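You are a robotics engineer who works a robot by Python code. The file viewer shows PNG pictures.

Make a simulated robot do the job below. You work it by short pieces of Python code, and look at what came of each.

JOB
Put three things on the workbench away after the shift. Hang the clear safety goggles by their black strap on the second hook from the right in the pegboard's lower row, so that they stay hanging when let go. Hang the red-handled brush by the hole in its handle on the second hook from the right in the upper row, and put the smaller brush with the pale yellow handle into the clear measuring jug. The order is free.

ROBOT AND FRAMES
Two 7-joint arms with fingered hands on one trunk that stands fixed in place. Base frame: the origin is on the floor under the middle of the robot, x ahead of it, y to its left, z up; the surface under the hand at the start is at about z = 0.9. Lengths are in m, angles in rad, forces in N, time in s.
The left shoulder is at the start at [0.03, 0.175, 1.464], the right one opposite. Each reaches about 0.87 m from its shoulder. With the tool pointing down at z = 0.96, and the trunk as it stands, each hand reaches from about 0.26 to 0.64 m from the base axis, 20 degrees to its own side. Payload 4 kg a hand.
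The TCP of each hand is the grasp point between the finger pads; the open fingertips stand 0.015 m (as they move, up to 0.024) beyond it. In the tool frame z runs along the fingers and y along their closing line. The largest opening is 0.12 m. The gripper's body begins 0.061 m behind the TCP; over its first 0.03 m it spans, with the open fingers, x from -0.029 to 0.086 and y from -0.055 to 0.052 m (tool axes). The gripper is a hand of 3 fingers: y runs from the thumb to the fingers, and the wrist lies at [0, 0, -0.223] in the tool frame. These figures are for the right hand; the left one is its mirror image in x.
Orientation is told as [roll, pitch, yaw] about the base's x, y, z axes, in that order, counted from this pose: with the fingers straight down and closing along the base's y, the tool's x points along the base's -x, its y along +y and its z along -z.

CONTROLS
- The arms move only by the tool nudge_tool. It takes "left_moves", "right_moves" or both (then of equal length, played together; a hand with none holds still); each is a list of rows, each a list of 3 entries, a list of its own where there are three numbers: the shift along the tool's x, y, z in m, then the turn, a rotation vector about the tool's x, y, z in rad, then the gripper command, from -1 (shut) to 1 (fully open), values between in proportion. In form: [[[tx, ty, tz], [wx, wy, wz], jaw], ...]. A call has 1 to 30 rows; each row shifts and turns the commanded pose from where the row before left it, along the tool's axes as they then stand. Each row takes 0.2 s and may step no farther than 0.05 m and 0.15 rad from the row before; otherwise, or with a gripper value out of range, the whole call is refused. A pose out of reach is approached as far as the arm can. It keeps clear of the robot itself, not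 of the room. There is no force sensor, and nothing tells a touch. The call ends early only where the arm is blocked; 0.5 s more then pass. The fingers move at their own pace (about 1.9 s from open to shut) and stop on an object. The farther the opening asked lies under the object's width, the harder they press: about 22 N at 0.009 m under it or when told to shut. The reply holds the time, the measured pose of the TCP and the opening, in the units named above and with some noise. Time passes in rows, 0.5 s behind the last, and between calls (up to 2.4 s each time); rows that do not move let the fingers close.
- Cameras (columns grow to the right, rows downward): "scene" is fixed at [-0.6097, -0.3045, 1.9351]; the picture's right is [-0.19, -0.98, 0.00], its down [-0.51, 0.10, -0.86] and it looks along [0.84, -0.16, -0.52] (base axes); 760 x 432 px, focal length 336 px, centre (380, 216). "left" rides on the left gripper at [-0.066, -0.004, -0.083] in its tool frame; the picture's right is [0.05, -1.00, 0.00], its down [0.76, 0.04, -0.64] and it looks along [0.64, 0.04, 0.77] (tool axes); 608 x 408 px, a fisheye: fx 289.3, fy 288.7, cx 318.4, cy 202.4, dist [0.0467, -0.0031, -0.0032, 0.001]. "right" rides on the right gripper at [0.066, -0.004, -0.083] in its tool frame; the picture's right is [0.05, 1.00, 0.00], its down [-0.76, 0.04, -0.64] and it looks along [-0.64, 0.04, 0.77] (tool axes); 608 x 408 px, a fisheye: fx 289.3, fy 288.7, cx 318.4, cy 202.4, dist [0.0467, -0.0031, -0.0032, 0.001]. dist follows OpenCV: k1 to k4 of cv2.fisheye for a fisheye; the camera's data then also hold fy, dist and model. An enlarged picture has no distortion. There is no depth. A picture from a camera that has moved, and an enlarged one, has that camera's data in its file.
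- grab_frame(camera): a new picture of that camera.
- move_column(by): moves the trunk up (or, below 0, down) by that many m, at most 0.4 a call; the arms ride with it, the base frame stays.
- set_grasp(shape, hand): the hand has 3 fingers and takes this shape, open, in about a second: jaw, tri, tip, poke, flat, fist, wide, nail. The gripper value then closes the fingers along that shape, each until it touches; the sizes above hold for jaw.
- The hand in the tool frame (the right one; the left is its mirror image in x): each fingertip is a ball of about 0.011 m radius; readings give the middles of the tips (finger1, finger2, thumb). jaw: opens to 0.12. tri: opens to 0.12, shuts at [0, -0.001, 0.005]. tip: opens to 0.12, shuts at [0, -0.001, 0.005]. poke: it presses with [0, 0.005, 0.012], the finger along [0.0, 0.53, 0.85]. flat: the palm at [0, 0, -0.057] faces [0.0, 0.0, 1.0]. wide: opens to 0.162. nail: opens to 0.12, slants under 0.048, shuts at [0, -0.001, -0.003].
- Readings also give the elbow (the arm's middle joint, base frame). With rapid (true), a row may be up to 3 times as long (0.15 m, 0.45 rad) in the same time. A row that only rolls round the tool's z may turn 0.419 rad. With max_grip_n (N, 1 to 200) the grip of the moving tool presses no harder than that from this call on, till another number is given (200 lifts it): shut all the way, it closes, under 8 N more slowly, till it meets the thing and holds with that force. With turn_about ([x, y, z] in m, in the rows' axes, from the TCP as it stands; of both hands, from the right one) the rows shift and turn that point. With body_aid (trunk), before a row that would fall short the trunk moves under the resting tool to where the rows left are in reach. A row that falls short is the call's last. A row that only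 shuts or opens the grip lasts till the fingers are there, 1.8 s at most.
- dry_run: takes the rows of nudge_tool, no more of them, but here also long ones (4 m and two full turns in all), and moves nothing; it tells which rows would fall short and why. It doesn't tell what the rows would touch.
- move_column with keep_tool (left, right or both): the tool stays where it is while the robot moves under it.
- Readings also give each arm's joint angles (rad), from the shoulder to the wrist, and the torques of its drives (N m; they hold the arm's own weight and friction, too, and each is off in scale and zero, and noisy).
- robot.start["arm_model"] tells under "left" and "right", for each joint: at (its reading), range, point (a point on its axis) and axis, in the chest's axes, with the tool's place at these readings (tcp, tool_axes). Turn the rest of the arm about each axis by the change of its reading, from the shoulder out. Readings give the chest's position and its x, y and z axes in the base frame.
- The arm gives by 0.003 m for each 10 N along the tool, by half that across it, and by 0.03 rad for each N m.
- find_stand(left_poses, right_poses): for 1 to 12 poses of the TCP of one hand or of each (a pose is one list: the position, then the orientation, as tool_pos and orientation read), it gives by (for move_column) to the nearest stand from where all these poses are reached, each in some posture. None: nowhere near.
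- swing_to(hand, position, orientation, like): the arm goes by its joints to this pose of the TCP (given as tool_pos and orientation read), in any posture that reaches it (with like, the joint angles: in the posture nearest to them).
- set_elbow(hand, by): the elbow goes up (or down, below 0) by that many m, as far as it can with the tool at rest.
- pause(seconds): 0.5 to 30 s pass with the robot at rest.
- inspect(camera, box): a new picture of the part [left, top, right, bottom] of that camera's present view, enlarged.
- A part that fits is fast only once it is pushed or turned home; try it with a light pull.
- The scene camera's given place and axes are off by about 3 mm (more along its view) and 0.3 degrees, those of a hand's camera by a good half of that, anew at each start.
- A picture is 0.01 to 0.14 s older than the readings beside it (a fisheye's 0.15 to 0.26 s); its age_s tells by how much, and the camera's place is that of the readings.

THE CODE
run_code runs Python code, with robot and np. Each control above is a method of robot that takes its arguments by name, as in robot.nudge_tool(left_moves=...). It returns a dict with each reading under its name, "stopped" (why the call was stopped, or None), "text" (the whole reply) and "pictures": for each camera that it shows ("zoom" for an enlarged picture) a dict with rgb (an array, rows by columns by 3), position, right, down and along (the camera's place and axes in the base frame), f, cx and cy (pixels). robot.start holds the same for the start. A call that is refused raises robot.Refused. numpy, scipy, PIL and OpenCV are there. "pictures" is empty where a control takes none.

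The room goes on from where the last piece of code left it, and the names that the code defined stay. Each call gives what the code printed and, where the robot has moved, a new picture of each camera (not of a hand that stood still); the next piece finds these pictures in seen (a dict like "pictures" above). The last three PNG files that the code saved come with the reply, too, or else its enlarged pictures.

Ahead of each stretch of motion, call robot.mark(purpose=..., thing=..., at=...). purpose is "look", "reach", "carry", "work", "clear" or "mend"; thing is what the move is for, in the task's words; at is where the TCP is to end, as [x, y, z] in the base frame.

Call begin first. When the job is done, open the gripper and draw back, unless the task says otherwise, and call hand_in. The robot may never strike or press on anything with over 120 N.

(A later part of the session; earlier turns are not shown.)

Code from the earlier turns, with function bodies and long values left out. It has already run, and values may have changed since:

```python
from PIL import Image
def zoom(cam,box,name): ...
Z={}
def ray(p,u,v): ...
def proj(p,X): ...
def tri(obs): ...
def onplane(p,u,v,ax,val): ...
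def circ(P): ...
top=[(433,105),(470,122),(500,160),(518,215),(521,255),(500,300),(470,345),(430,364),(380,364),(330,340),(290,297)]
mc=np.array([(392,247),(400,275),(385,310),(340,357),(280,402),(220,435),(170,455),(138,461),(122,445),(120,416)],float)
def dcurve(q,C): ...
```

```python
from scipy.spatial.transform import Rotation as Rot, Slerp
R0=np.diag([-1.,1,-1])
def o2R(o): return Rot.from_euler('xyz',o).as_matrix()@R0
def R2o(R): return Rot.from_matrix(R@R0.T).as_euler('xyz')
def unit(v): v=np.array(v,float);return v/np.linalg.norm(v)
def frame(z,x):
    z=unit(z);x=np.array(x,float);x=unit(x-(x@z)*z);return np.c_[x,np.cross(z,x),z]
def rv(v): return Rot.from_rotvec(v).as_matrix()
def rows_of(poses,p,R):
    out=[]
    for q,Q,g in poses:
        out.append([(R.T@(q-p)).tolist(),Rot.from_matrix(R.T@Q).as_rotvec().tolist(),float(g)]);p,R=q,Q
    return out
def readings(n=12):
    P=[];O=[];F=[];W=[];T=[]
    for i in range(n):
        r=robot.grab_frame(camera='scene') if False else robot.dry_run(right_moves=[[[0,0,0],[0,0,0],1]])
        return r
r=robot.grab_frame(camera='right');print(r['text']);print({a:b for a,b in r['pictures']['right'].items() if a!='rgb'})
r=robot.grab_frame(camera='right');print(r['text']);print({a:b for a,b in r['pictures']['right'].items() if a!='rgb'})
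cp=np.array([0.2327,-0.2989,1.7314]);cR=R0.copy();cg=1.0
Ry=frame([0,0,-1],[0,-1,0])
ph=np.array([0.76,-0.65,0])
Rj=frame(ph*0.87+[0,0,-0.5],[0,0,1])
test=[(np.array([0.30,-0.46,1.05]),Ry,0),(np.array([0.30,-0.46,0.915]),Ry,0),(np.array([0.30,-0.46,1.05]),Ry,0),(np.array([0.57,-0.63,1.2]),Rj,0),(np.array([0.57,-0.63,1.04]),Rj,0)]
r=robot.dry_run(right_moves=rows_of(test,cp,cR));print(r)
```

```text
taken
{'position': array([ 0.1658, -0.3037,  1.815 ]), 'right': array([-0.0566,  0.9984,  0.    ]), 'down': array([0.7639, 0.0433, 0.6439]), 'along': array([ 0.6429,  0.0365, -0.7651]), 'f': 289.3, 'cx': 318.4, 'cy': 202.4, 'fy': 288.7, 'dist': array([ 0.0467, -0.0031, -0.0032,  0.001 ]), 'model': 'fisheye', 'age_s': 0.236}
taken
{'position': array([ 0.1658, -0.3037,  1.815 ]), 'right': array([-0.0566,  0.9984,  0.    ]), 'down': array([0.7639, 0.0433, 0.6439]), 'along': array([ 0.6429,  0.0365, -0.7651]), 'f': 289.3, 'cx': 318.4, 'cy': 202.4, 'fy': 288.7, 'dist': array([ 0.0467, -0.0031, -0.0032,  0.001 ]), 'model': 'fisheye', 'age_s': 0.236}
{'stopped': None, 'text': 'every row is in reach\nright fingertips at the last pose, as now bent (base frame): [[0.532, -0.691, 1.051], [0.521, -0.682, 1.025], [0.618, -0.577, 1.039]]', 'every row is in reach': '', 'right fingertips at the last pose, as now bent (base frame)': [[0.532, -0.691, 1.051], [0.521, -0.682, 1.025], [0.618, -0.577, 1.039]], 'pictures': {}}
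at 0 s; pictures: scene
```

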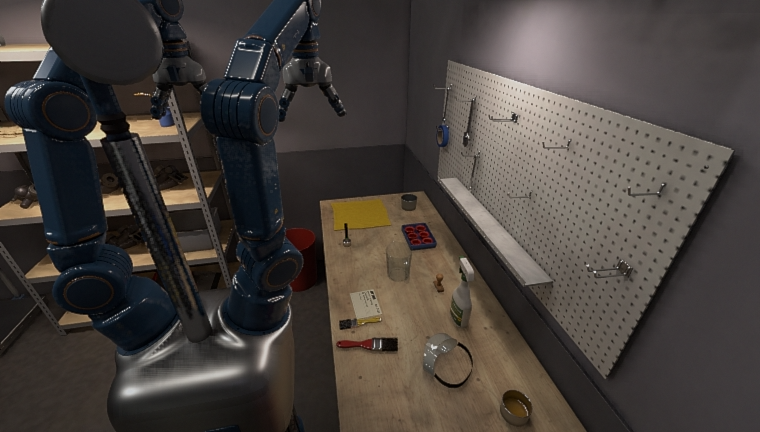

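```python
from scipy.optimize import least_squares
AM=robot.start['arm_model']['right']
ax=np.array(AM['axis']);pt=np.array(AM['point']);q0=np.array(AM['at']);rng=np.array(AM['range'])
chest=np.array([0.0014,0.0011,1.4641])
def fk(q,ch=None):
    ch=chest if ch is None else ch
    R=np.eye(3);t=np.zeros(3);el=None
    for i in range(7):
        if i==3: el=R@pt[3]+t
        if i==5: wr=R@pt[5]+t
        Ri=rv(unit(ax[i])*(q[i]-q0[i]));ti=pt[i]-Ri@pt[i]
        t=R@ti+t;R=R@Ri
    return R@np.array(AM['tcp'])+t+ch,R@np.array(AM['tool_axes']).T,el+ch,wr+ch
def iks(p,R,n=25,seed=0):
    g=np.random.default_rng(seed);S=[]
    def f(q):
        a,B,_,_=fk(q);return np.r_[a-p,0.2*Rot.from_matrix(B.T@R).as_rotvec()]
    for i in range(n):
        s=least_squares(f,g.uniform(rng[:,0]*0.6+0.05,rng[:,1]*0.6),bounds=(rng[:,0],rng[:,1]),max_nfev=60)
        if s.cost<1e-8:S.append(s.x)
    return S
def show(nm,p,R):
    S=iks(np.array(p,float),R,14);print(nm,len(S),'wrist dist',np.linalg.norm(np.array(p)-0.223*R[:,2]-[0.031,-0.174,1.464]).round(3))
    for q in sorted(S,key=lambda q:fk(q)[2][2])[::3]:print('   ',q.round(2),fk(q)[2].round(2))
show('yel',[0.30,-0.46,0.915],Ry)
Rr=frame([0,0,-1],[-0.2,-0.98,0]);show('red',[0.187,-0.445,0.915],Rr)
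a=np.radians(62);Rt=frame([0,-np.cos(a),-np.sin(a)],[0,1,0])
show('thread',np.array([0.158,-0.893,1.642])+0.125*Rt[:,0]+[0,0.01,0.02],Rt)
Rh=frame([0,-1,0],[0,0,-1]);show('hang',[0.158,-0.93,1.50],Rh)
```

```text
yel 10 wrist dist 0.51
    [ 0.25  1.71 -1.09  1.54 -1.29 -0.76 -1.94] [ 0.34 -0.26  1.37]
    [ 0.59  1.35 -0.51  1.54 -1.81 -0.22 -1.96] [ 0.3  -0.38  1.44]
    [ 0.71  1.3  -0.33  1.54  0.78  0.1   1.61] [ 0.27 -0.4   1.44]
    [ 0.78  1.28 -0.24  1.54 -0.11  0.07  2.43] [ 0.26 -0.42  1.44]
red 12 wrist dist 0.452
    [ 1.62  1.32  0.54  1.81 -2.12  0.62 -2.4 ] [ 0.03 -0.5   1.4 ]
    [ 1.4   1.23  0.27  1.81  0.95 -0.41  1.03] [ 0.1  -0.5   1.43]
    [ 1.17  1.2   0.    1.81 -2.52  0.24 -1.6 ] [ 0.16 -0.48  1.44]
    [ 0.88  1.25 -0.34  1.81 -0.56 -0.23  2.97] [ 0.23 -0.44  1.44]
thread 11 wrist dist 0.611
    [ 1.93  0.64  1.82  0.87  1.67 -1.64  2.23] [-0.   -0.45  1.65]
    [ 0.61  0.34 -1.03  0.87  0.24  1.23 -1.47] [ 0.12 -0.37  1.72]
    [ 0.73  0.29 -0.78  0.87  0.08  1.22 -1.4 ] [ 0.1  -0.37  1.72]
    [ 0.85  0.26 -0.57  0.87 -0.03  1.22 -1.35] [ 0.09 -0.38  1.72]
hang 11 wrist dist 0.549
    [ 0.74  1.47 -2.13  1.32  2.86  0.5  -2.59] [ 0.25 -0.42  1.43]
    [ 0.68  0.8  -1.17  1.32  0.28 -0.5  -1.09] [ 0.2  -0.42  1.61]
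    [ 0.94  0.6  -0.62  1.32  0.37 -0.6  -1.6 ] [ 0.14 -0.43  1.64]
    [ 1.31  0.53 -0.    1.32  0.38 -0.68 -1.96] [ 0.08 -0.45  1.65]
at 0 s; pictures: none, as the robot has not moved
```

```python
from scipy.interpolate import PchipInterpolator
def plan(wps,v=0.045,w=0.135,nmin=2):
    P=[cp]+[np.array(a[0],float) for a in wps];Rs=[cR]+[a[1] for a in wps];G=[cg]+[a[2] for a in wps]
    s=[0]
    for i in range(1,len(P)):
        s.append(s[-1]+max(np.linalg.norm(P[i]-P[i-1])/v,Rot.from_matrix(Rs[i-1].T@Rs[i]).magnitude()/w,1e-3))
    s=np.array(s)
    fp=PchipInterpolator(s,np.array(P));fr=Slerp(s,Rot.from_matrix(np.array(Rs)))
    n=max(nmin,int(np.ceil(s[-1])))
    while True:
        wt=np.ones(n)
        if n>=6: wt[0]=wt[-1]=0.35;wt[1]=wt[-2]=0.75
        elif n>=3: wt[0]=wt[-1]=0.6
        t=np.minimum(np.cumsum(wt)/wt.sum()*s[-1],s[-1])
        poses=[(fp(x),fr(x).as_matrix(),float(np.interp(x,s,G))) for x in t]
        rows=rows_of(poses,cp,cR)
        if max(np.linalg.norm(r[0]) for r in rows)<=min(0.0495,v*1.1) and max(np.linalg.norm(r[1]) for r in rows)<=min(0.149,w*1.1): return poses,rows
        n+=1
def rep(r):
    global last,mp,mR
    last=r;mp=np.array(r['right_tool_pos']);mR=o2R(r['right_orientation'])
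    print('t',r['time_s'],'stopped',r['stopped'],'pos',mp,'err',mp-cp,'roterr',Rot.from_matrix(mR@cR.T).as_rotvec(),'w',r['right_grip_width'])
    print(' tips',r['right_fingertips'],'\n q',r['right_joint angles'],'tau',r['right_joint torques'],'elbow',r['right_elbow'],'chest',r['chest position'])
def play(poses,rows,**kw):
    global cp,cR,cg
    for i in range(0,len(rows),30):
        r=robot.nudge_tool(right_moves=rows[i:i+30],**kw)
        cp,cR,cg=poses[min(i+30,len(rows))-1]
        if r['stopped']: print(r['text']);break
    rep(r);return r
def go(wps,v=0.045,w=0.135,nmin=2,dry=False,**kw):
    poses,rows=plan(wps,v,w,nmin)
    d=robot.dry_run(right_moves=rows[:30]);print(len(rows),'rows;',d['text'].split('\n')[0] if 'every row' in d['text'] else d['text'])
    if dry or 'every row is in reach' not in d['text']: return None
    return play(poses,rows,**kw)
def gval(w): return w/0.06-1
tgt=[0.301,-0.455,1.03]
robot.mark(purpose='reach',thing='smaller brush with the pale yellow handle',at=[0.301,-0.455,0.915])
r=go([(tgt,Ry,gval(0.038))])
```

```text
17 rows; every row is in reach
t 3.9 stopped None pos [ 0.3003 -0.4565  1.0307] err [-0.0007 -0.0015  0.0007] roterr [0.003  0.004  0.0012] w 0.0398
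 tips [[0.0148, 0.0293, 0.0042], [-0.0149, 0.0289, 0.0039], [-0.0002, -0.0271, 0.0023]] 
 q [0.937, 0.927, 0.052, 1.847, -1.237, 0.269, -2.864] tau [-3.5, -14.71, 2.61, -1.44, -0.16, -0.05, -0.06] elbow [0.2012, -0.4512, 1.5461] chest [-0.0005, 0.0001, 1.4641]
at 4 s; pictures: scene, right
```

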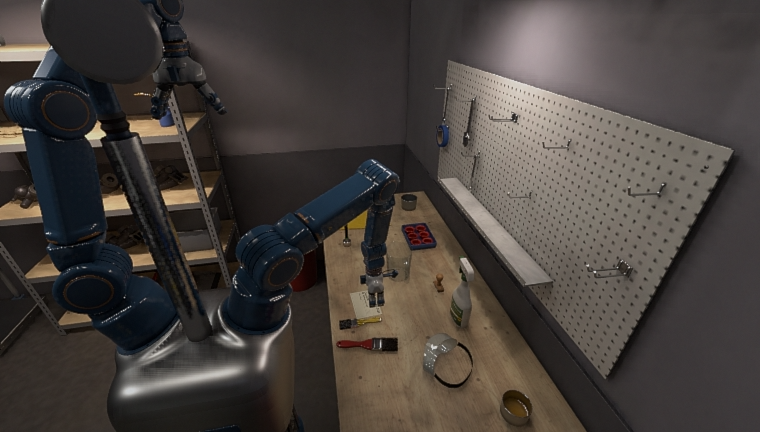

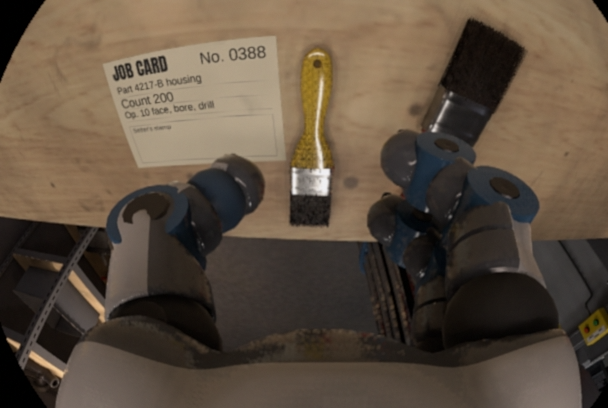

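```python
H1=seen['right'];print({a:b for a,b in H1.items() if a!='rgb'})
Z['u']=zoom('right',[230,30,400,235],'u')
Z['v']=zoom('scene',[330,260,430,340],'v')
Z['w']=zoom('right',[400,10,540,150],'w')
```

```text
{'position': array([ 0.3033, -0.5238,  1.1126]), 'right': array([-0.9984, -0.0561,  0.0033]), 'down': array([-0.0408,  0.7632,  0.6449]), 'along': array([-0.0387,  0.6438, -0.7643]), 'f': 289.3, 'cx': 318.4, 'cy': 202.4, 'fy': 288.7, 'dist': array([ 0.0467, -0.0031, -0.0032,  0.001 ]), 'model': 'fisheye', 'age_s': 0.221}
u (608, 608, 3) {'position': array([ 0.3033, -0.5238,  1.1126]), 'right': array([-0.9984, -0.0561,  0.0033]), 'down': array([-0.0408,  0.7632,  0.6449]), 'along': array([-0.0387,  0.6438, -0.7643]), 'f': 755.6, 'cx': 314.6, 'cy': 519.7, 'age_s': 0.221}
v (432, 760, 3) {'position': array([-0.6097, -0.3045,  1.9351]), 'right': array([-0.1879, -0.9822,  0.    ]), 'down': array([-0.508 ,  0.0972, -0.8558]), 'along': array([ 0.8406, -0.1608, -0.5172]), 'f': 1815.9, 'cx': 380.0, 'cy': -237.6, 'age_s': 0.088}
w (608, 608, 3) {'position': array([ 0.3033, -0.5238,  1.1126]), 'right': array([-0.9984, -0.0561,  0.0033]), 'down': array([-0.0408,  0.7632,  0.6449]), 'along': array([-0.0387,  0.6438, -0.7643]), 'f': 737.2, 'cx': -214.9, 'cy': 731.0, 'age_s': 0.221}
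at 4 s; pictures: u.png, v.png, w.png
```

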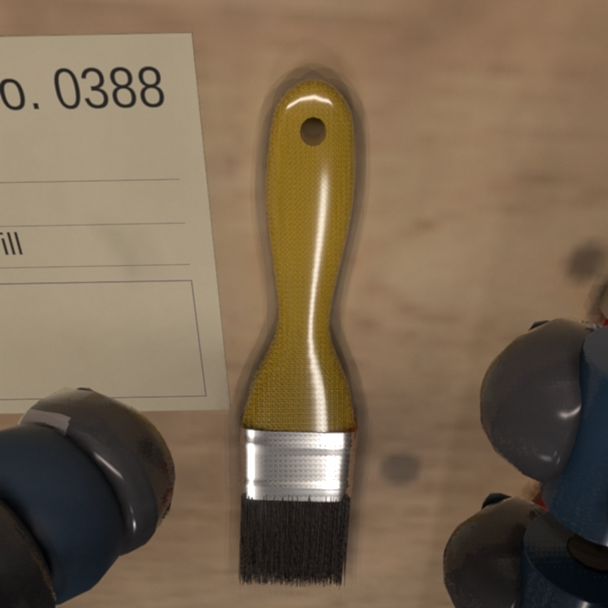

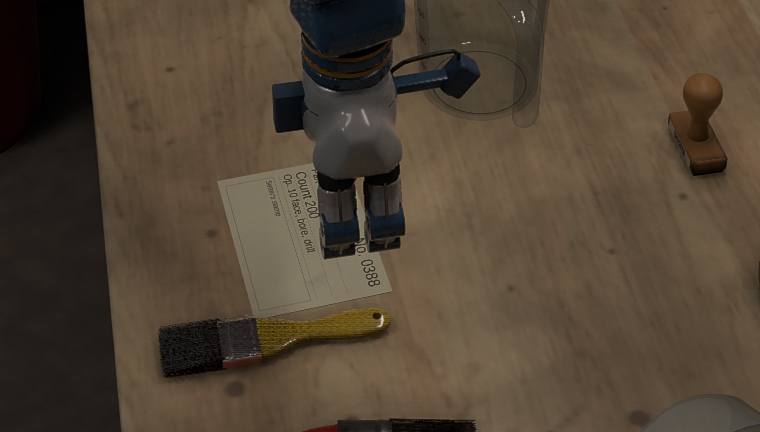

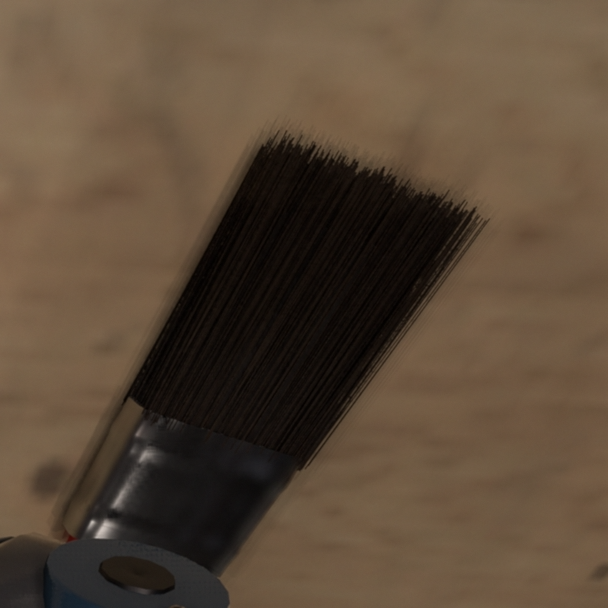

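```python
for k in 'abcdefghorv': Z[k]['cam']='scene';Z[k]['shot']='s'
for k in 'ijnqst': Z[k]['cam']='right';Z[k]['shot']='r0'
for k in 'klmp': Z[k]['cam']='left';Z[k]['shot']='l0'
for k in 'uw': Z[k]['cam']='right';Z[k]['shot']='r1'
H1['cam']='right';H1['shot']='r1';Z['H1']=H1
Z['x']=zoom('right',[90,40,170,180],'x');Z['x'].update(cam='right',shot='r1')
OBS={'cardA':[('c',432,65),('j',370.5,261),('l',450,110),('u',191,33),('v',392,291)],
 'cardB':[('c',246,96),('j',474,259),('l',249,139),('u',228,409),('v',254,317)],
 'cardC':[('j',485,408),('v',217.5,180),('k',134,323),('e',70,422)],
 'cardD':[('j',392,410),('k',187,316),('e',215,397),('q',582,214)],
 'knot1':[('c',222,194),('j',494,189),('l',181,272),('u',400,467),('v',234,388)],
 'knot2':[('d',243,76),('j',189,63),('m',251,95),('s',304,265)],
 'knot3':[('d',554,337),('m',290,411),('t',181,44)],
 'yhole':[('c',412,97),('j',383,228),('l',405,183),('u',313,131)],
 'rhole':[('c',127,272),('j',553,128),('l',76,384)],
 'ltip':[('g',266,202),('n',131,284)]}
TABLE=['cardA','cardB','cardC','cardD','knot1','knot2','knot3']
def corr(p,C,S=None):
    B=np.c_[p['right'],p['down'],p['along']]
    U,_,Vt=np.linalg.svd(B);B=U@Vt
    c=C[p['cam']].copy()
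    if S is not None and p['shot'] in S: c=c+S[p['shot']]
    B2=B@rv(c[3:]);q=dict(p);q['position']=p['position']+B@c[:3];q['right'],q['down'],q['along']=B2.T
    return q
def BA(extra=None,verbose=True):
    global CC,SS,PT
    names=list(OBS);shots=sorted({Z[o[0]]['shot'] for n in names for o in OBS[n]}-{'s'})
    X0=[tri([(Z[k],u,v) for k,u,v in OBS[n]])[0] for n in names]
    def unpack(x):
        C=dict(scene=x[0:6],right=x[6:12],left=x[12:18]);S={s:x[19+6*i:25+6*i] for i,s in enumerate(shots)}
        P=dict(zip(names,x[19+6*len(shots):].reshape(-1,3)));return C,S,P,x[18]
    def f(x):
        C,S,P,zt=unpack(x);r=[]
        r+=list(C['scene']/[.003,.003,.005,.004,.004,.004])
        for c in('right','left'):r+=list(C[c]/[.0017,.0017,.003,.0025,.0025,.0025])
        for s in shots:r+=list(S[s]/[.0006,.0006,.0006,.002,.002,.002])
        cache={}
        for n in names:
            for k,u,v in OBS[n]:
                if k not in cache: cache[k]=corr(Z[k],C,S)
                r+=list((proj(cache[k],P[n])-[u-0.0,v-0.0])/(1.5 if not n.startswith('knot') else 2.5))
            if n in TABLE:r.append((P[n][2]-zt)/0.0003)
        if extra:r+=list(extra(P))
        return np.array(r)
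    s=least_squares(f,np.r_[np.zeros(18),0.897,np.zeros(6*len(shots)),np.ravel(X0)],x_scale=1e-3)
    CC,SS,PT,zt=unpack(s.x);cov=np.linalg.inv(s.jac.T@s.jac);sd=np.sqrt(np.diag(cov))
    print('cost',s.cost,'n',len(s.fun)-len(s.x),'table z',zt,'+-',sd[18])
    if verbose:
        print(CC);sdp=sd[19+6*len(shots):].reshape(-1,3)
        for n,e in zip(names,sdp):print(n,PT[n],e,[np.round(proj(corr(Z[k],CC,SS),PT[n])-[u,v],0).tolist() for k,u,v in OBS[n]])
    return zt
zt=BA()
print(np.linalg.norm(PT['cardA']-PT['cardB']),np.linalg.norm(PT['cardC']-PT['cardD']),np.linalg.norm(PT['cardA']-PT['cardD']),np.linalg.norm(PT['cardB']-PT['cardC']))
```

```text
x (608, 608, 3) {'position': array([ 0.3033, -0.5238,  1.1126]), 'right': array([-0.9984, -0.0561,  0.0033]), 'down': array([-0.0408,  0.7632,  0.6449]), 'along': array([-0.0387,  0.6438, -0.7643]), 'f': 866.3, 'cx': 1022.5, 'cy': 680.6, 'age_s': 0.221}
cost 10.660330602468091 n 54 table z 0.8970439199892767 +- 0.0027102389968032795
{'scene': array([ 0.    ,  0.0009, -0.0015,  0.0026,  0.001 ,  0.0001]), 'right': array([ 0.0002, -0.0005,  0.    ,  0.0008,  0.0005,  0.0006]), 'left': array([-0.0002, -0.0003, -0.0026,  0.0007,  0.0014, -0.0003])}
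cardA [ 0.3303 -0.4949  0.897 ] [0.0013 0.0014 0.0027] [[0.0, -2.0], [-1.0, -1.0], [-1.0, -0.0], [0.0, -0.0], [0.0, -1.0]]
cardB [ 0.3237 -0.3896  0.8972] [0.0013 0.0014 0.0027] [[1.0, 3.0], [-0.0, 1.0], [-0.0, -1.0], [-1.0, -0.0], [-1.0, 1.0]]
cardC [ 0.4707 -0.3794  0.897 ] [0.0016 0.0016 0.0027] [[0.0, 0.0], [-1.0, -0.0], [1.0, 1.0], [0.0, -0.0]]
cardD [ 0.4781 -0.4841  0.897 ] [0.0015 0.0016 0.0027] [[1.0, -1.0], [0.0, -1.0], [0.0, -2.0], [0.0, -1.0]]
knot1 [ 0.2632 -0.3684  0.897 ] [0.0014 0.0015 0.0027] [[0.0, -1.0], [0.0, 1.0], [1.0, 1.0], [0.0, 1.0], [1.0, -0.0]]
knot2 [ 0.1842 -0.6398  0.8971] [0.0016 0.0018 0.0027] [[-0.0, 1.0], [-0.0, -1.0], [1.0, 1.0], [1.0, 1.0]]
knot3 [-0.0099 -0.751   0.897 ] [0.0018 0.002  0.0027] [[-1.0, 1.0], [1.0, 1.0], [0.0, 1.0]]
yhole [ 0.2999 -0.4773  0.9068] [0.0013 0.0014 0.0028] [[-1.0, -0.0], [-0.0, 0.0], [-0.0, -0.0], [0.0, -0.0]]
rhole [ 0.212  -0.3142  0.9103] [0.0014 0.0014 0.0028] [[-0.0, 0.0], [-1.0, 0.0], [-0.0, 0.0]]
ltip [ 0.2593 -0.8931  1.441 ] [0.0018 0.0026 0.0028] [[-0.0, 0.0], [-0.0, 0.0]]
0.10552435757817409 0.10496140520223493 0.1481773935438416 0.1473699610301972
at 4 s; pictures: x.png
```

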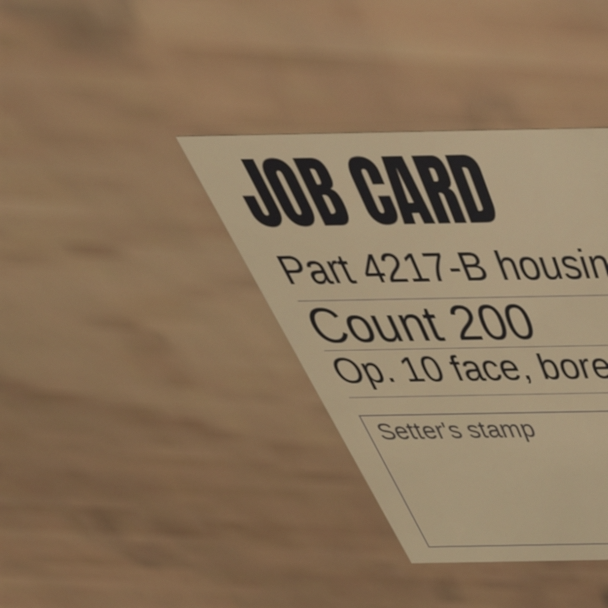

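```python
Z['x'].update(cam='right',shot='r1')
OBS['cardD'].append(('x',177,137));OBS['cardC'].append(('x',412,563))
def ex(P):
    n=np.linalg.norm
    return [(n(P['cardA']-P['cardB'])-.105)/.0003,(n(P['cardC']-P['cardD'])-.105)/.0003,(n(P['cardA']-P['cardD'])-.148)/.0003,(n(P['cardB']-P['cardC'])-.148)/.0003]
zt=BA(ex)
from PIL import ImageDraw
def overlay(p,pts,name,balls=(),lines=(),sc=1):
    im=Image.fromarray(p['rgb']);im=im.resize((im.width*sc,im.height*sc),Image.LANCZOS);d=ImageDraw.Draw(im)
    for X in pts:
        u,v=proj(p,X)*sc;d.line([u-6,v,u+6,v],fill=(0,255,0));d.line([u,v-6,u,v+6],fill=(0,255,0))
    for X,rr in balls:
        n=unit(X-p['position']);a=unit(np.cross(n,[0.3,0.5,0.8]));b=np.cross(n,a)
        d.line([tuple(proj(p,X+rr*(np.cos(t)*a+np.sin(t)*b))*sc) for t in np.linspace(0,2*np.pi,40)],fill=(0,255,255))
    for L in lines: d.line([tuple(proj(p,X)*sc) for X in L],fill=(255,0,255))
    im.save(name+'.png')
tips=[mp+mR@np.array(t) for t in last['right_fingertips']]
overlay(Z['u'],tips,'o1',[(t,0.011) for t in tips]);overlay(Z['v'],tips,'o2',[(t,0.011) for t in tips])
pu=corr(Z['u'],CC,SS)
for u,v in [(314,80),(272,130),(354,130),(266,200),(354,200),(272,270),(338,270),(277,320),(330,320),(245,428),(355,431),(240,583),(345,585)]: print((u,v),onplane(pu,u,v,2,0.904))
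```

```text
cost 11.962186643940065 n 62 table z 0.8985404078941779 +- 0.0021497435238920152
{'scene': array([ 0.0002,  0.001 , -0.0005,  0.0032,  0.0008,  0.    ]), 'right': array([ 0.    , -0.0003,  0.0001,  0.0005,  0.0005,  0.0009]), 'left': array([ 0.0001, -0.0003, -0.0025,  0.0007,  0.0016, -0.0001])}
cardA [ 0.3304 -0.4947  0.8985] [0.0013 0.0014 0.0022] [[-0.0, -2.0], [-0.0, -1.0], [-1.0, -0.0], [-0.0, -0.0], [-0.0, -0.0]]
cardB [ 0.3235 -0.3899  0.8987] [0.0013 0.0014 0.0022] [[2.0, 4.0], [-1.0, 0.0], [-0.0, -1.0], [-0.0, 0.0], [-0.0, 1.0]]
cardC [ 0.471  -0.3792  0.8985] [0.0013 0.0014 0.0022] [[1.0, 0.0], [-1.0, -0.0], [1.0, 1.0], [-0.0, -1.0], [-1.0, -1.0]]
cardD [ 0.4781 -0.4841  0.8985] [0.0013 0.0014 0.0022] [[1.0, -1.0], [0.0, -1.0], [0.0, -2.0], [-0.0, -1.0], [1.0, 0.0]]
knot1 [ 0.2634 -0.3686  0.8985] [0.0014 0.0015 0.0022] [[0.0, -1.0], [0.0, 1.0], [1.0, 0.0], [1.0, 2.0], [1.0, -0.0]]
knot2 [ 0.1845 -0.6395  0.8985] [0.0015 0.0017 0.0022] [[-0.0, 1.0], [-0.0, -1.0], [1.0, 1.0], [1.0, 1.0]]
knot3 [-0.0093 -0.7505  0.8985] [0.0017 0.0019 0.0022] [[-1.0, 1.0], [1.0, 1.0], [0.0, 1.0]]
yhole [ 0.3    -0.4772  0.9084] [0.0013 0.0014 0.0023] [[-1.0, -0.0], [-0.0, 0.0], [-0.0, -0.0], [0.0, -0.0]]
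rhole [ 0.2122 -0.3144  0.9116] [0.0014 0.0014 0.0024] [[-0.0, 0.0], [-1.0, 0.0], [-0.0, 0.0]]
ltip [ 0.2594 -0.8925  1.4417] [0.0018 0.0024 0.0027] [[-0.0, 0.0], [-0.0, 0.0]]
(314, 80) [ 0.3004 -0.4874  0.904 ]
(272, 130) [ 0.3104 -0.4758  0.904 ]
(354, 130) [ 0.2898 -0.4769  0.904 ]
(266, 200) [ 0.3116 -0.4587  0.904 ]
(354, 200) [ 0.2883 -0.46    0.904 ]
(272, 270) [ 0.3097 -0.4398  0.904 ]
(338, 270) [ 0.2911 -0.4408  0.904 ]
(277, 320) [ 0.3079 -0.4248  0.904 ]
(330, 320) [ 0.2923 -0.4256  0.904 ]
(245, 428) [ 0.3175 -0.3864  0.904 ]
(355, 431) [ 0.2815 -0.3871  0.904 ]
(240, 583) [ 0.3198 -0.3148  0.904 ]
(345, 585) [ 0.279  -0.3157  0.904 ]
at 4 s; pictures: o1.png, o2.png
```

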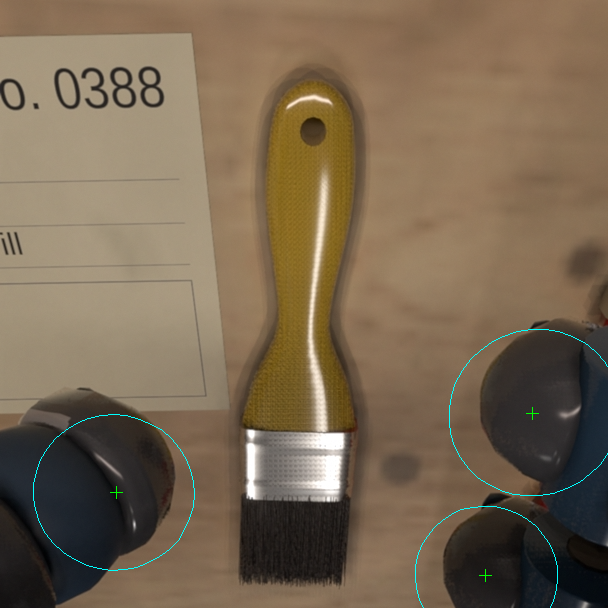

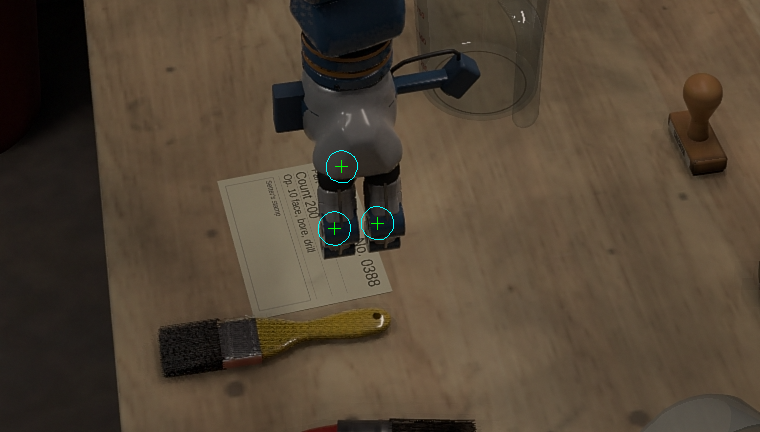

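```python
Ry2=Ry@rv([-0.04,0,0])
r=go([([0.3008,-0.4560,0.9145],Ry2,gval(0.038))],v=0.022)
Z['y']=zoom('right',[180,60,460,300],'y')
Z['z']=zoom('scene',[335,285,405,335],'z')
```

```text
7 rows; every row is in reach
t 5.8 stopped None pos [ 0.3011 -0.4551  0.9175] err [0.0003 0.0009 0.003 ] roterr [-0.001  -0.009  -0.0018] w 0.0396
 tips [[0.0145, 0.0304, 0.0048], [-0.0149, 0.03, 0.0053], [0.001, -0.0311, 0.0023]] 
 q [0.944, 1.26, 0.016, 1.534, -1.265, 0.255, -2.852] tau [-2.67, -12.27, 0.87, -0.01, -0.12, 0.57, -0.04] elbow [0.226, -0.4447, 1.4382] chest [0.0005, 0.0005, 1.4648]
y (608, 608, 3) {'position': array([ 0.3066, -0.5222,  0.9995]), 'right': array([-0.9982, -0.0527,  0.0282]), 'down': array([-0.0223,  0.7657,  0.6428]), 'along': array([-0.0554,  0.641 , -0.7655]), 'f': 540.0, 'cx': 299.7, 'cy': 357.3, 'age_s': 0.213}
z (432, 760, 3) {'position': array([-0.6097, -0.3045,  1.9351]), 'right': array([-0.1879, -0.9822,  0.    ]), 'down': array([-0.508 ,  0.0972, -0.8558]), 'along': array([ 0.8406, -0.1608, -0.5172]), 'f': 2905.5, 'cx': 466.4, 'cy': -596.2, 'age_s': 0.081}
at 6 s; pictures: scene, right, y.png, z.png
```

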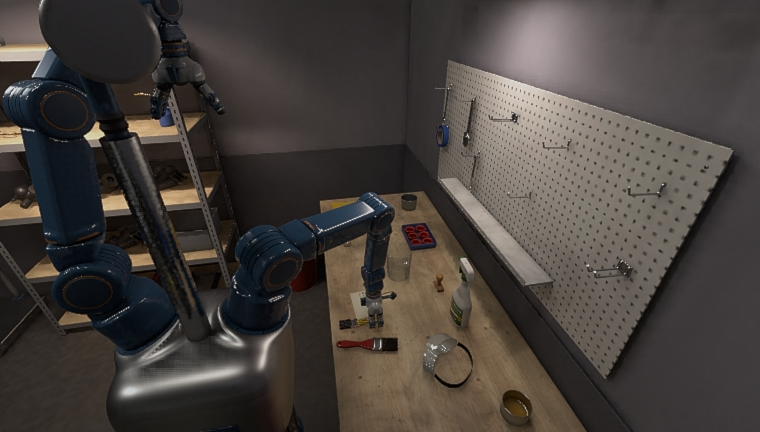

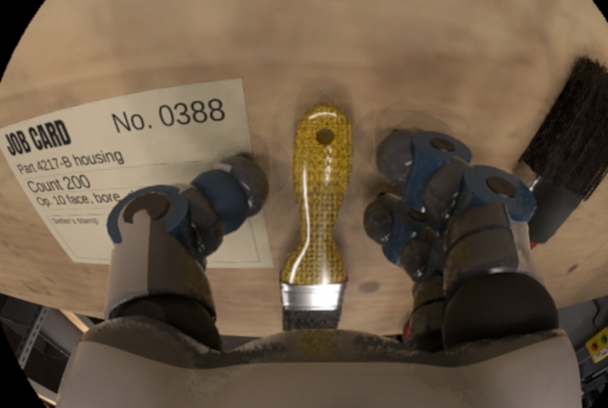

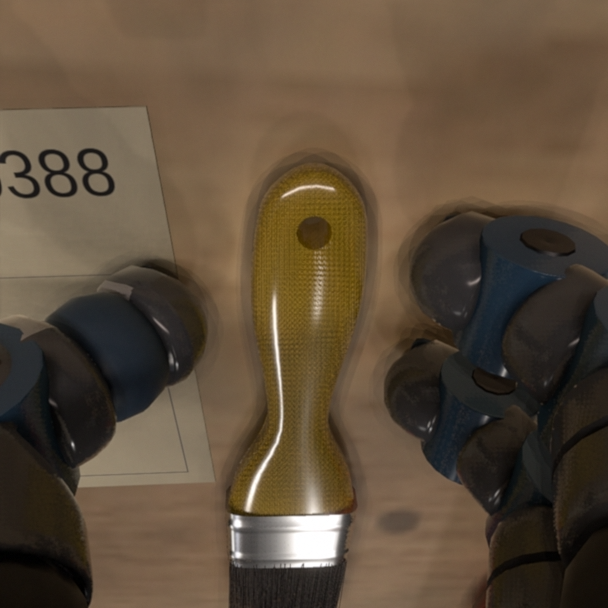

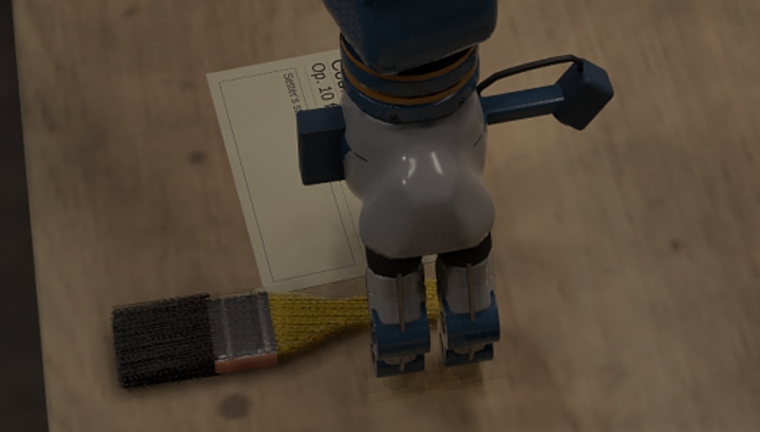

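```python
def grip(g,**kw):
    return play([(cp,cR,g)],[[[0,0,0],[0,0,0],g]],**kw)
p1=cp+[0,0,0.0022]
poses=[(p1,cR,gval(0.03)),(p1,cR,-1)]
r=play(poses,rows_of(poses,cp,cR),max_grip_n=12)
Z['y']=zoom('right',[180,60,460,300],'y')
```

```text
t 7.9 stopped None pos [ 0.3001 -0.4554  0.9182] err [-0.0007  0.0006  0.0015] roterr [-0.001  -0.003   0.0012] w 0.0137
 tips [[0.015, 0.0166, 0.0033], [-0.0162, 0.0156, 0.0053], [-0.0002, -0.0188, 0.0031]] 
 q [0.949, 1.258, 0.024, 1.532, -1.258, 0.269, -2.866] tau [-3.32, -13.52, 2.4, -1.8, -0.06, 0.13, -0.01] elbow [0.2204, -0.447, 1.4367] chest [-0.0, -0.0002, 1.465]
y (608, 608, 3) {'position': array([ 0.3066, -0.5232,  1.0008]), 'right': array([-0.998 , -0.0536,  0.0357]), 'down': array([-0.018 ,  0.7645,  0.6445]), 'along': array([-0.0619,  0.6424, -0.7638]), 'f': 540.0, 'cx': 299.7, 'cy': 357.3, 'age_s': 0.239}
at 8 s; pictures: scene, right, y.png
```

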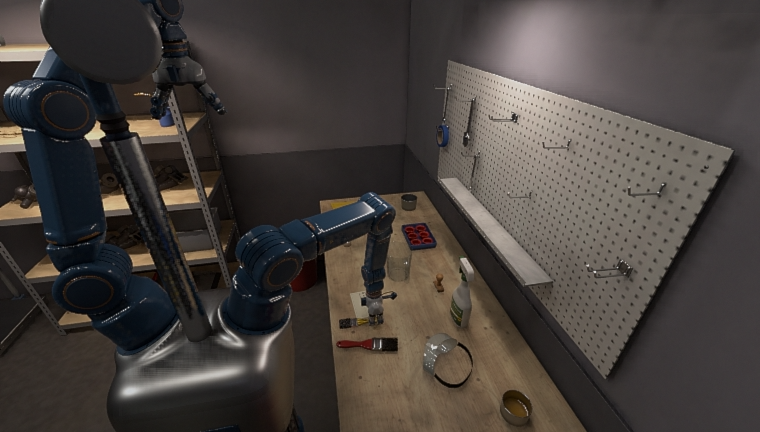

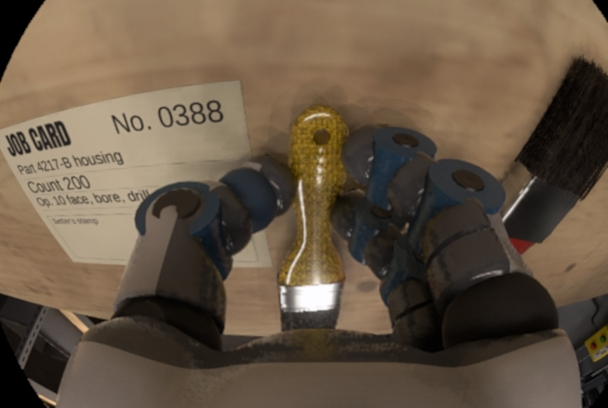

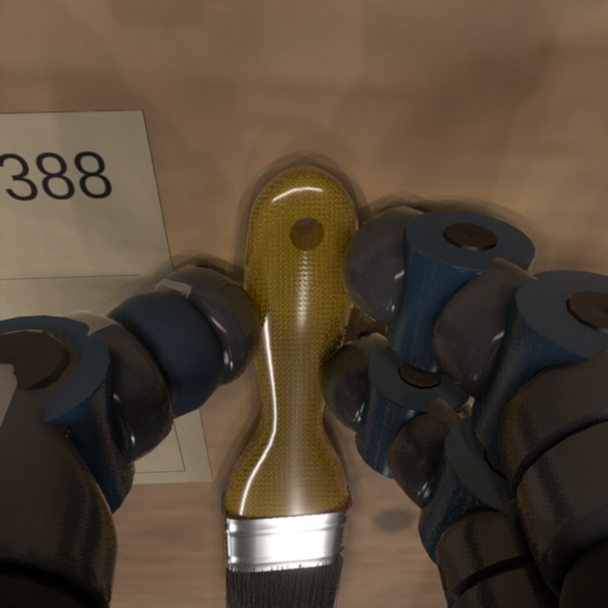

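```python
robot.mark(purpose='carry',thing='smaller brush with the pale yellow handle',at=[0.57,-0.63,1.04])
r=go([(cp+[0,0,0.03],cR,-1)],v=0.008)
Z['y']=zoom('right',[180,60,460,300],'y')
Z['z']=zoom('scene',[335,285,405,335],'z')
```

```text
5 rows; every row is in reach
t 9.4 stopped None pos [ 0.3002 -0.4553  0.9477] err [-0.0006  0.0007  0.001 ] roterr [-0.001  -0.003   0.0012] w 0.0
 tips [[0.0153, 0.006, 0.0059], [-0.0157, 0.0074, 0.0072], [-0.0006, -0.0096, 0.0027]] 
 q [0.932, 1.173, 0.017, 1.623, -1.262, 0.267, -2.845] tau [-2.84, -14.43, 2.9, -1.9, 0.01, 0.26, -0.11] elbow [0.2206, -0.448, 1.4665] chest [0.0001, -0.0002, 1.465]
y (608, 608, 3) {'position': array([ 0.3079, -0.5234,  1.0294]), 'right': array([-0.9978, -0.0528,  0.0376]), 'down': array([-0.0163,  0.7652,  0.6436]), 'along': array([-0.0628,  0.6417, -0.7644]), 'f': 540.0, 'cx': 299.7, 'cy': 357.3, 'age_s': 0.233}
z (432, 760, 3) {'position': array([-0.6097, -0.3045,  1.9351]), 'right': array([-0.1879, -0.9822,  0.    ]), 'down': array([-0.508 ,  0.0972, -0.8558]), 'along': array([ 0.8406, -0.1608, -0.5172]), 'f': 2905.5, 'cx': 466.4, 'cy': -596.2, 'age_s': 0.1}
at 9 s; pictures: scene, right, y.png, z.png
```

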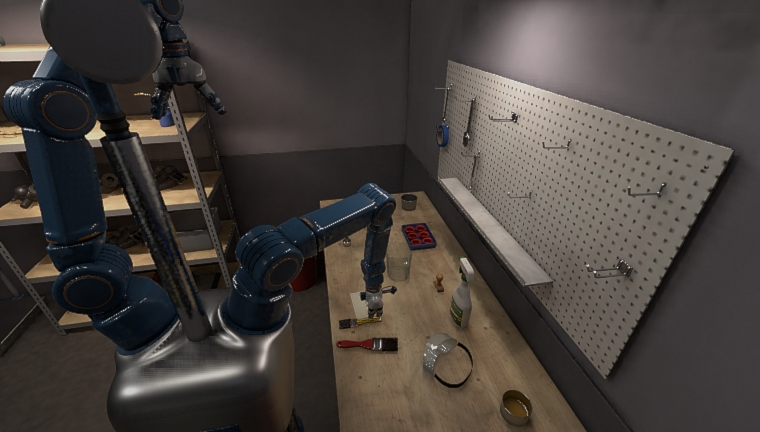

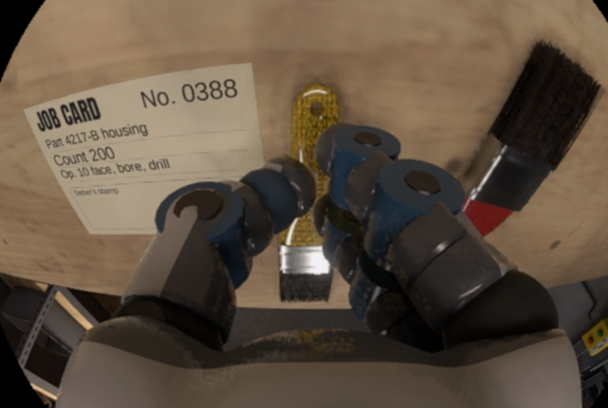

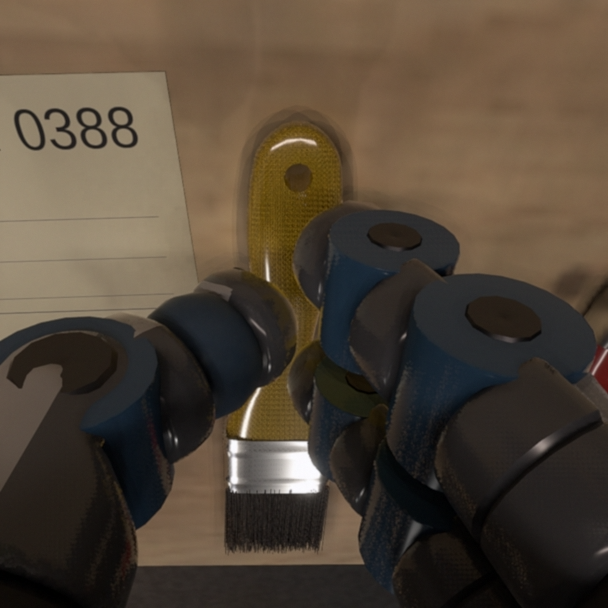

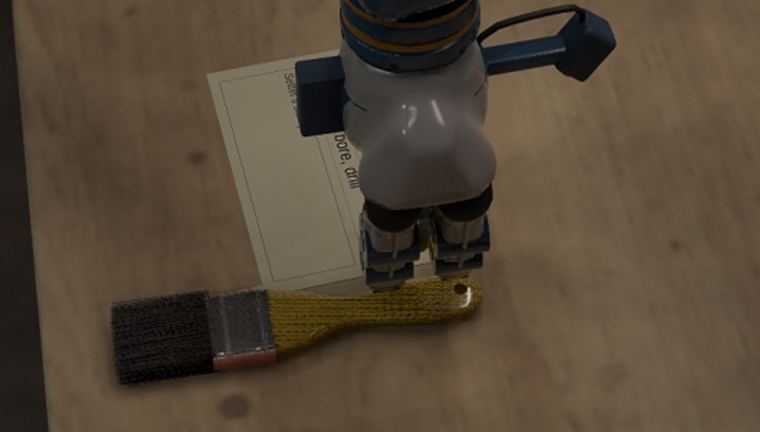

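```python
robot.mark(purpose='mend',thing='smaller brush with the pale yellow handle',at=[0.301,-0.456,0.912])
r=robot.set_grasp(shape='nail',hand='right');cg=1.0;rep(r)
poses=[(cp+[0,0,-0.006],Ry,gval(0.034))]
poses=poses*1+[(poses[0][0],Ry,gval(0.034))]
r=play(poses,rows_of(poses,cp,cR))
Z['y']=zoom('right',[150,40,490,340],'y')
Z['z']=zoom('scene',[335,285,405,335],'z')
```

```text
t 10.3 stopped None pos [ 0.3001 -0.4555  0.9474] err [-0.0007  0.0005  0.0007] roterr [-0.001  -0.003   0.0012] w 0.1195
 tips [[0.0154, 0.0631, 0.007], [-0.0151, 0.0618, 0.0091], [-0.0002, -0.0651, 0.0065]] 
 q [0.934, 1.173, 0.019, 1.623, -1.262, 0.267, -2.845] tau [-3.17, -14.91, 2.48, -1.42, -0.07, 0.2, -0.06] elbow [0.2206, -0.448, 1.4665] chest [0.0001, -0.0003, 1.465]
t 11.2 stopped None pos [ 0.2995 -0.456   0.9424] err [-0.0013  0.      0.0017] roterr [-0.003  -0.001  -0.0018] w 0.0766
 tips [[0.0147, 0.048, 0.003], [-0.0151, 0.0506, 0.0048], [0.0003, -0.0495, 0.0037]] 
 q [0.913, 1.18, -0.033, 1.632, -1.326, 0.183, -2.766] tau [-3.3, -14.81, 2.12, -1.53, -0.03, 0.21, -0.03] elbow [0.2237, -0.4458, 1.4661] chest [0.0001, -0.0003, 1.4647]
y (608, 608, 3) {'position': array([ 0.3019, -0.5224,  1.0248]), 'right': array([-0.9986, -0.0524, -0.002 ]), 'down': array([-0.0415,  0.766 ,  0.6416]), 'along': array([-0.0321,  0.6407, -0.7671]), 'f': 415.5, 'cx': 300.2, 'cy': 330.2, 'age_s': 0.236}
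z (432, 760, 3) {'position': array([-0.6097, -0.3045,  1.9351]), 'right': array([-0.1879, -0.9822,  0.    ]), 'down': array([-0.508 ,  0.0972, -0.8558]), 'along': array([ 0.8406, -0.1608, -0.5172]), 'f': 2905.5, 'cx': 466.4, 'cy': -596.2, 'age_s': 0.085}
at 12 s; pictures: scene, right, y.png, z.png
```

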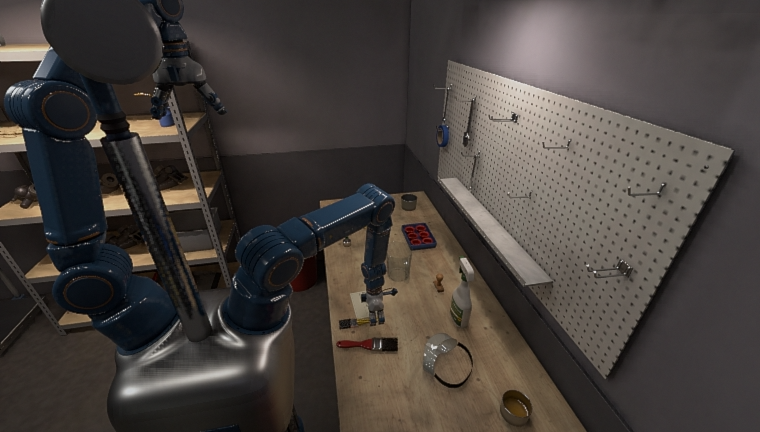

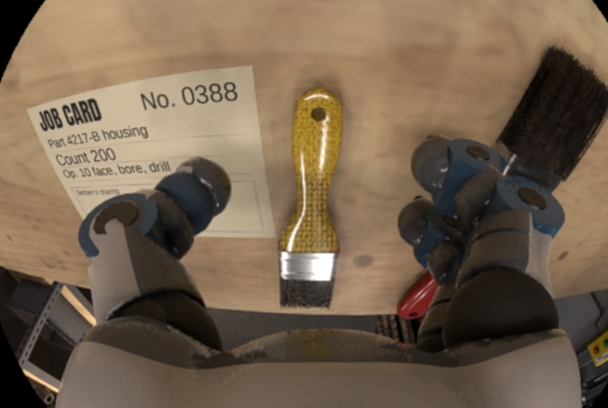

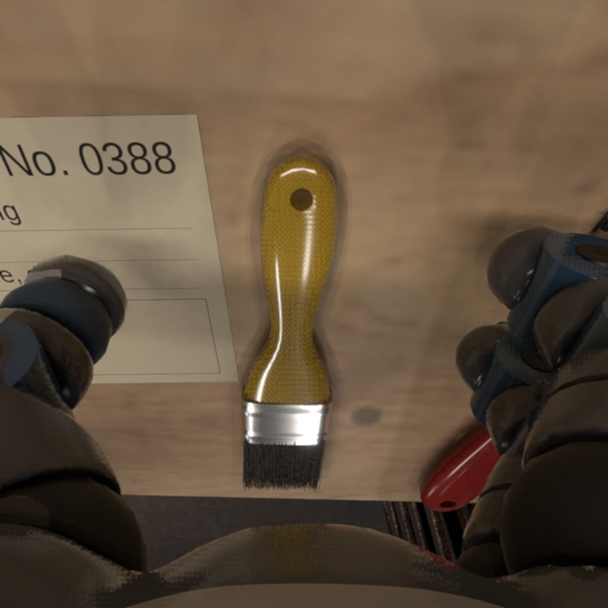

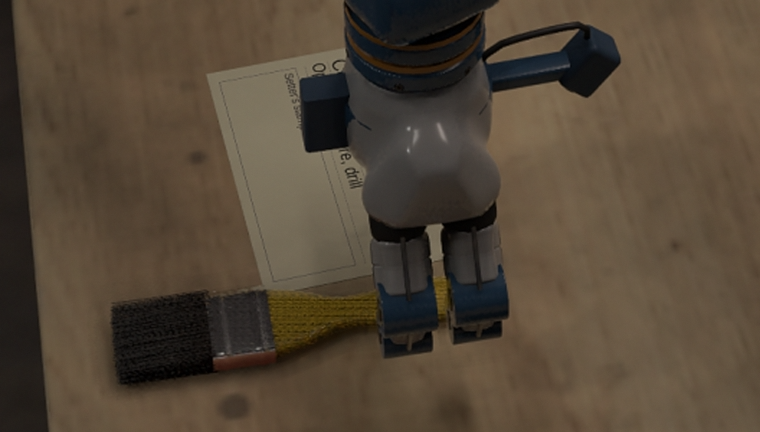

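```python
r=go([([0.3015,-0.456,0.924],Ry,gval(0.034))],v=0.006)
Z['y']=zoom('right',[180,60,460,300],'y')
Z['z']=zoom('scene',[345,290,405,335],'z')
```

```text
4 rows; every row is in reach
t 13.0 stopped None pos [ 0.3006 -0.4567  0.9239] err [-0.0009 -0.0007 -0.0001] roterr [-0.003   0.001  -0.0018] w 0.034
 tips [[0.0153, 0.0286, -0.003], [-0.0153, 0.0286, -0.0043], [-0.0006, -0.0288, -0.0052]] 
 q [0.923, 1.229, -0.028, 1.581, -1.323, 0.187, -2.775] tau [-3.76, -14.9, 1.87, -1.26, -0.14, -0.08, -0.05] elbow [0.2259, -0.4449, 1.4469] chest [0.0001, -0.0003, 1.4647]
y (608, 608, 3) {'position': array([ 0.3032, -0.5227,  1.0079]), 'right': array([-0.9986, -0.0525, -0.0016]), 'down': array([-0.0412,  0.7651,  0.6426]), 'along': array([-0.0325,  0.6417, -0.7662]), 'f': 540.0, 'cx': 299.7, 'cy': 357.3, 'age_s': 0.222}
z (432, 760, 3) {'position': array([-0.6097, -0.3045,  1.9351]), 'right': array([-0.1879, -0.9822,  0.    ]), 'down': array([-0.508 ,  0.0972, -0.8558]), 'along': array([ 0.8406, -0.1608, -0.5172]), 'f': 3228.3, 'cx': 428.0, 'cy': -710.4, 'age_s': 0.09}
at 13 s; pictures: scene, right, y.png, z.png
```

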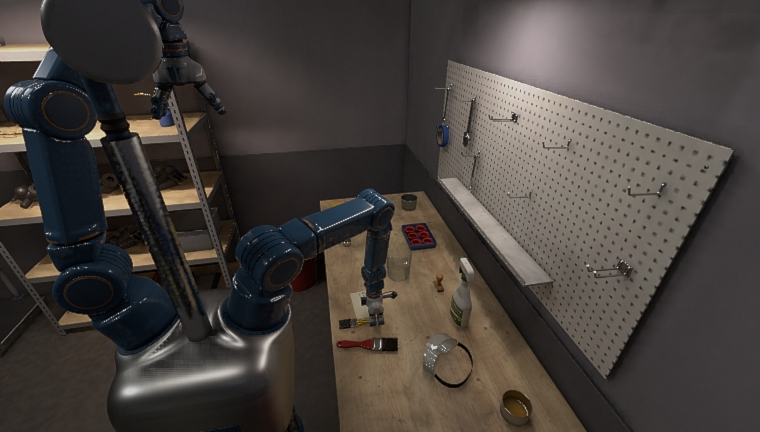

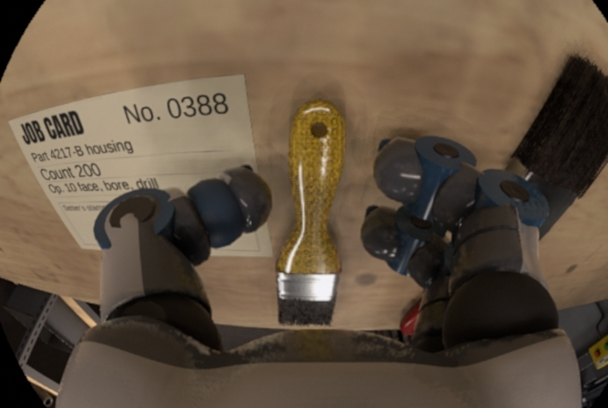

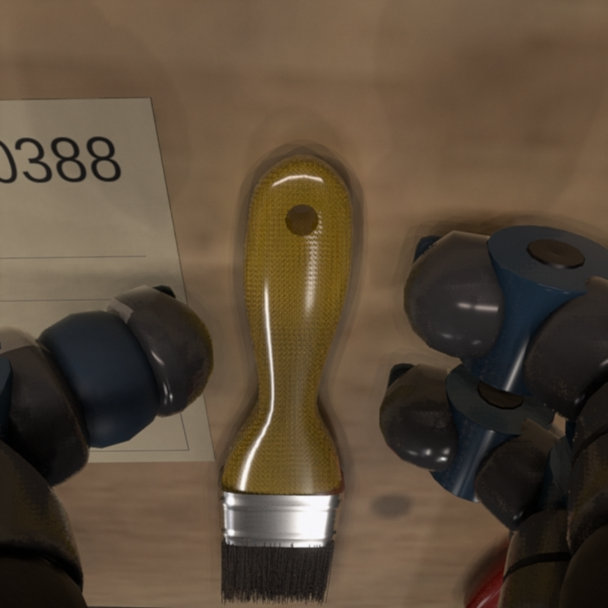

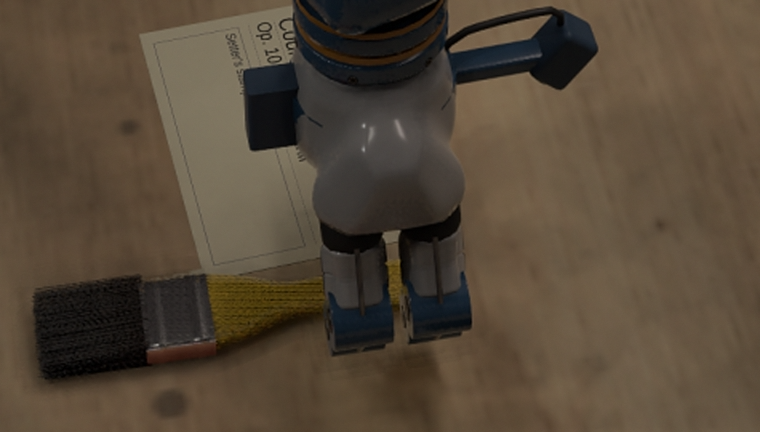

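```python
r=go([([0.3008,-0.455,0.9065],Ry,gval(0.034))],v=0.007)
if mp[2]-cp[2]>0.0012:
    r=grip(-1,max_grip_n=8)
Z['y']=zoom('right',[180,60,460,300],'y')
```

```text
4 rows; every row is in reach
t 14.0 stopped None pos [ 0.3003 -0.4542  0.9085] err [-0.0005  0.0008  0.002 ] roterr [-0.003  -0.003  -0.0018] w 0.0343
 tips [[0.0153, 0.0286, -0.003], [-0.0146, 0.028, -0.0031], [-0.0001, -0.0283, -0.0046]] 
 q [0.93, 1.278, -0.03, 1.532, -1.326, 0.182, -2.779] tau [-3.34, -13.21, 1.68, -0.18, -0.12, 0.12, -0.05] elbow [0.2248, -0.443, 1.4324] chest [-0.0001, 0.0, 1.4648]
t 15.3 stopped None pos [ 0.2999 -0.4539  0.9083] err [-0.0009  0.0011  0.0018] roterr [-0.003  -0.001  -0.0018] w 0.0164
 tips [[0.0166, 0.0185, -0.0032], [-0.0156, 0.019, -0.003], [-0.0004, -0.0199, -0.0044]] 
 q [0.929, 1.278, -0.031, 1.532, -1.326, 0.18, -2.775] tau [-2.73, -13.02, 1.68, -1.52, 0.01, 0.45, -0.08] elbow [0.2248, -0.443, 1.4324] chest [-0.0002, -0.0002, 1.4647]
y (608, 608, 3) {'position': array([ 0.3021, -0.5224,  0.9906]), 'right': array([-0.9986, -0.0531, -0.002 ]), 'down': array([-0.042 ,  0.7651,  0.6426]), 'along': array([-0.0326,  0.6417, -0.7663]), 'f': 540.0, 'cx': 299.7, 'cy': 357.3, 'age_s': 0.237}
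at 15 s; pictures: scene, right, y.png
```

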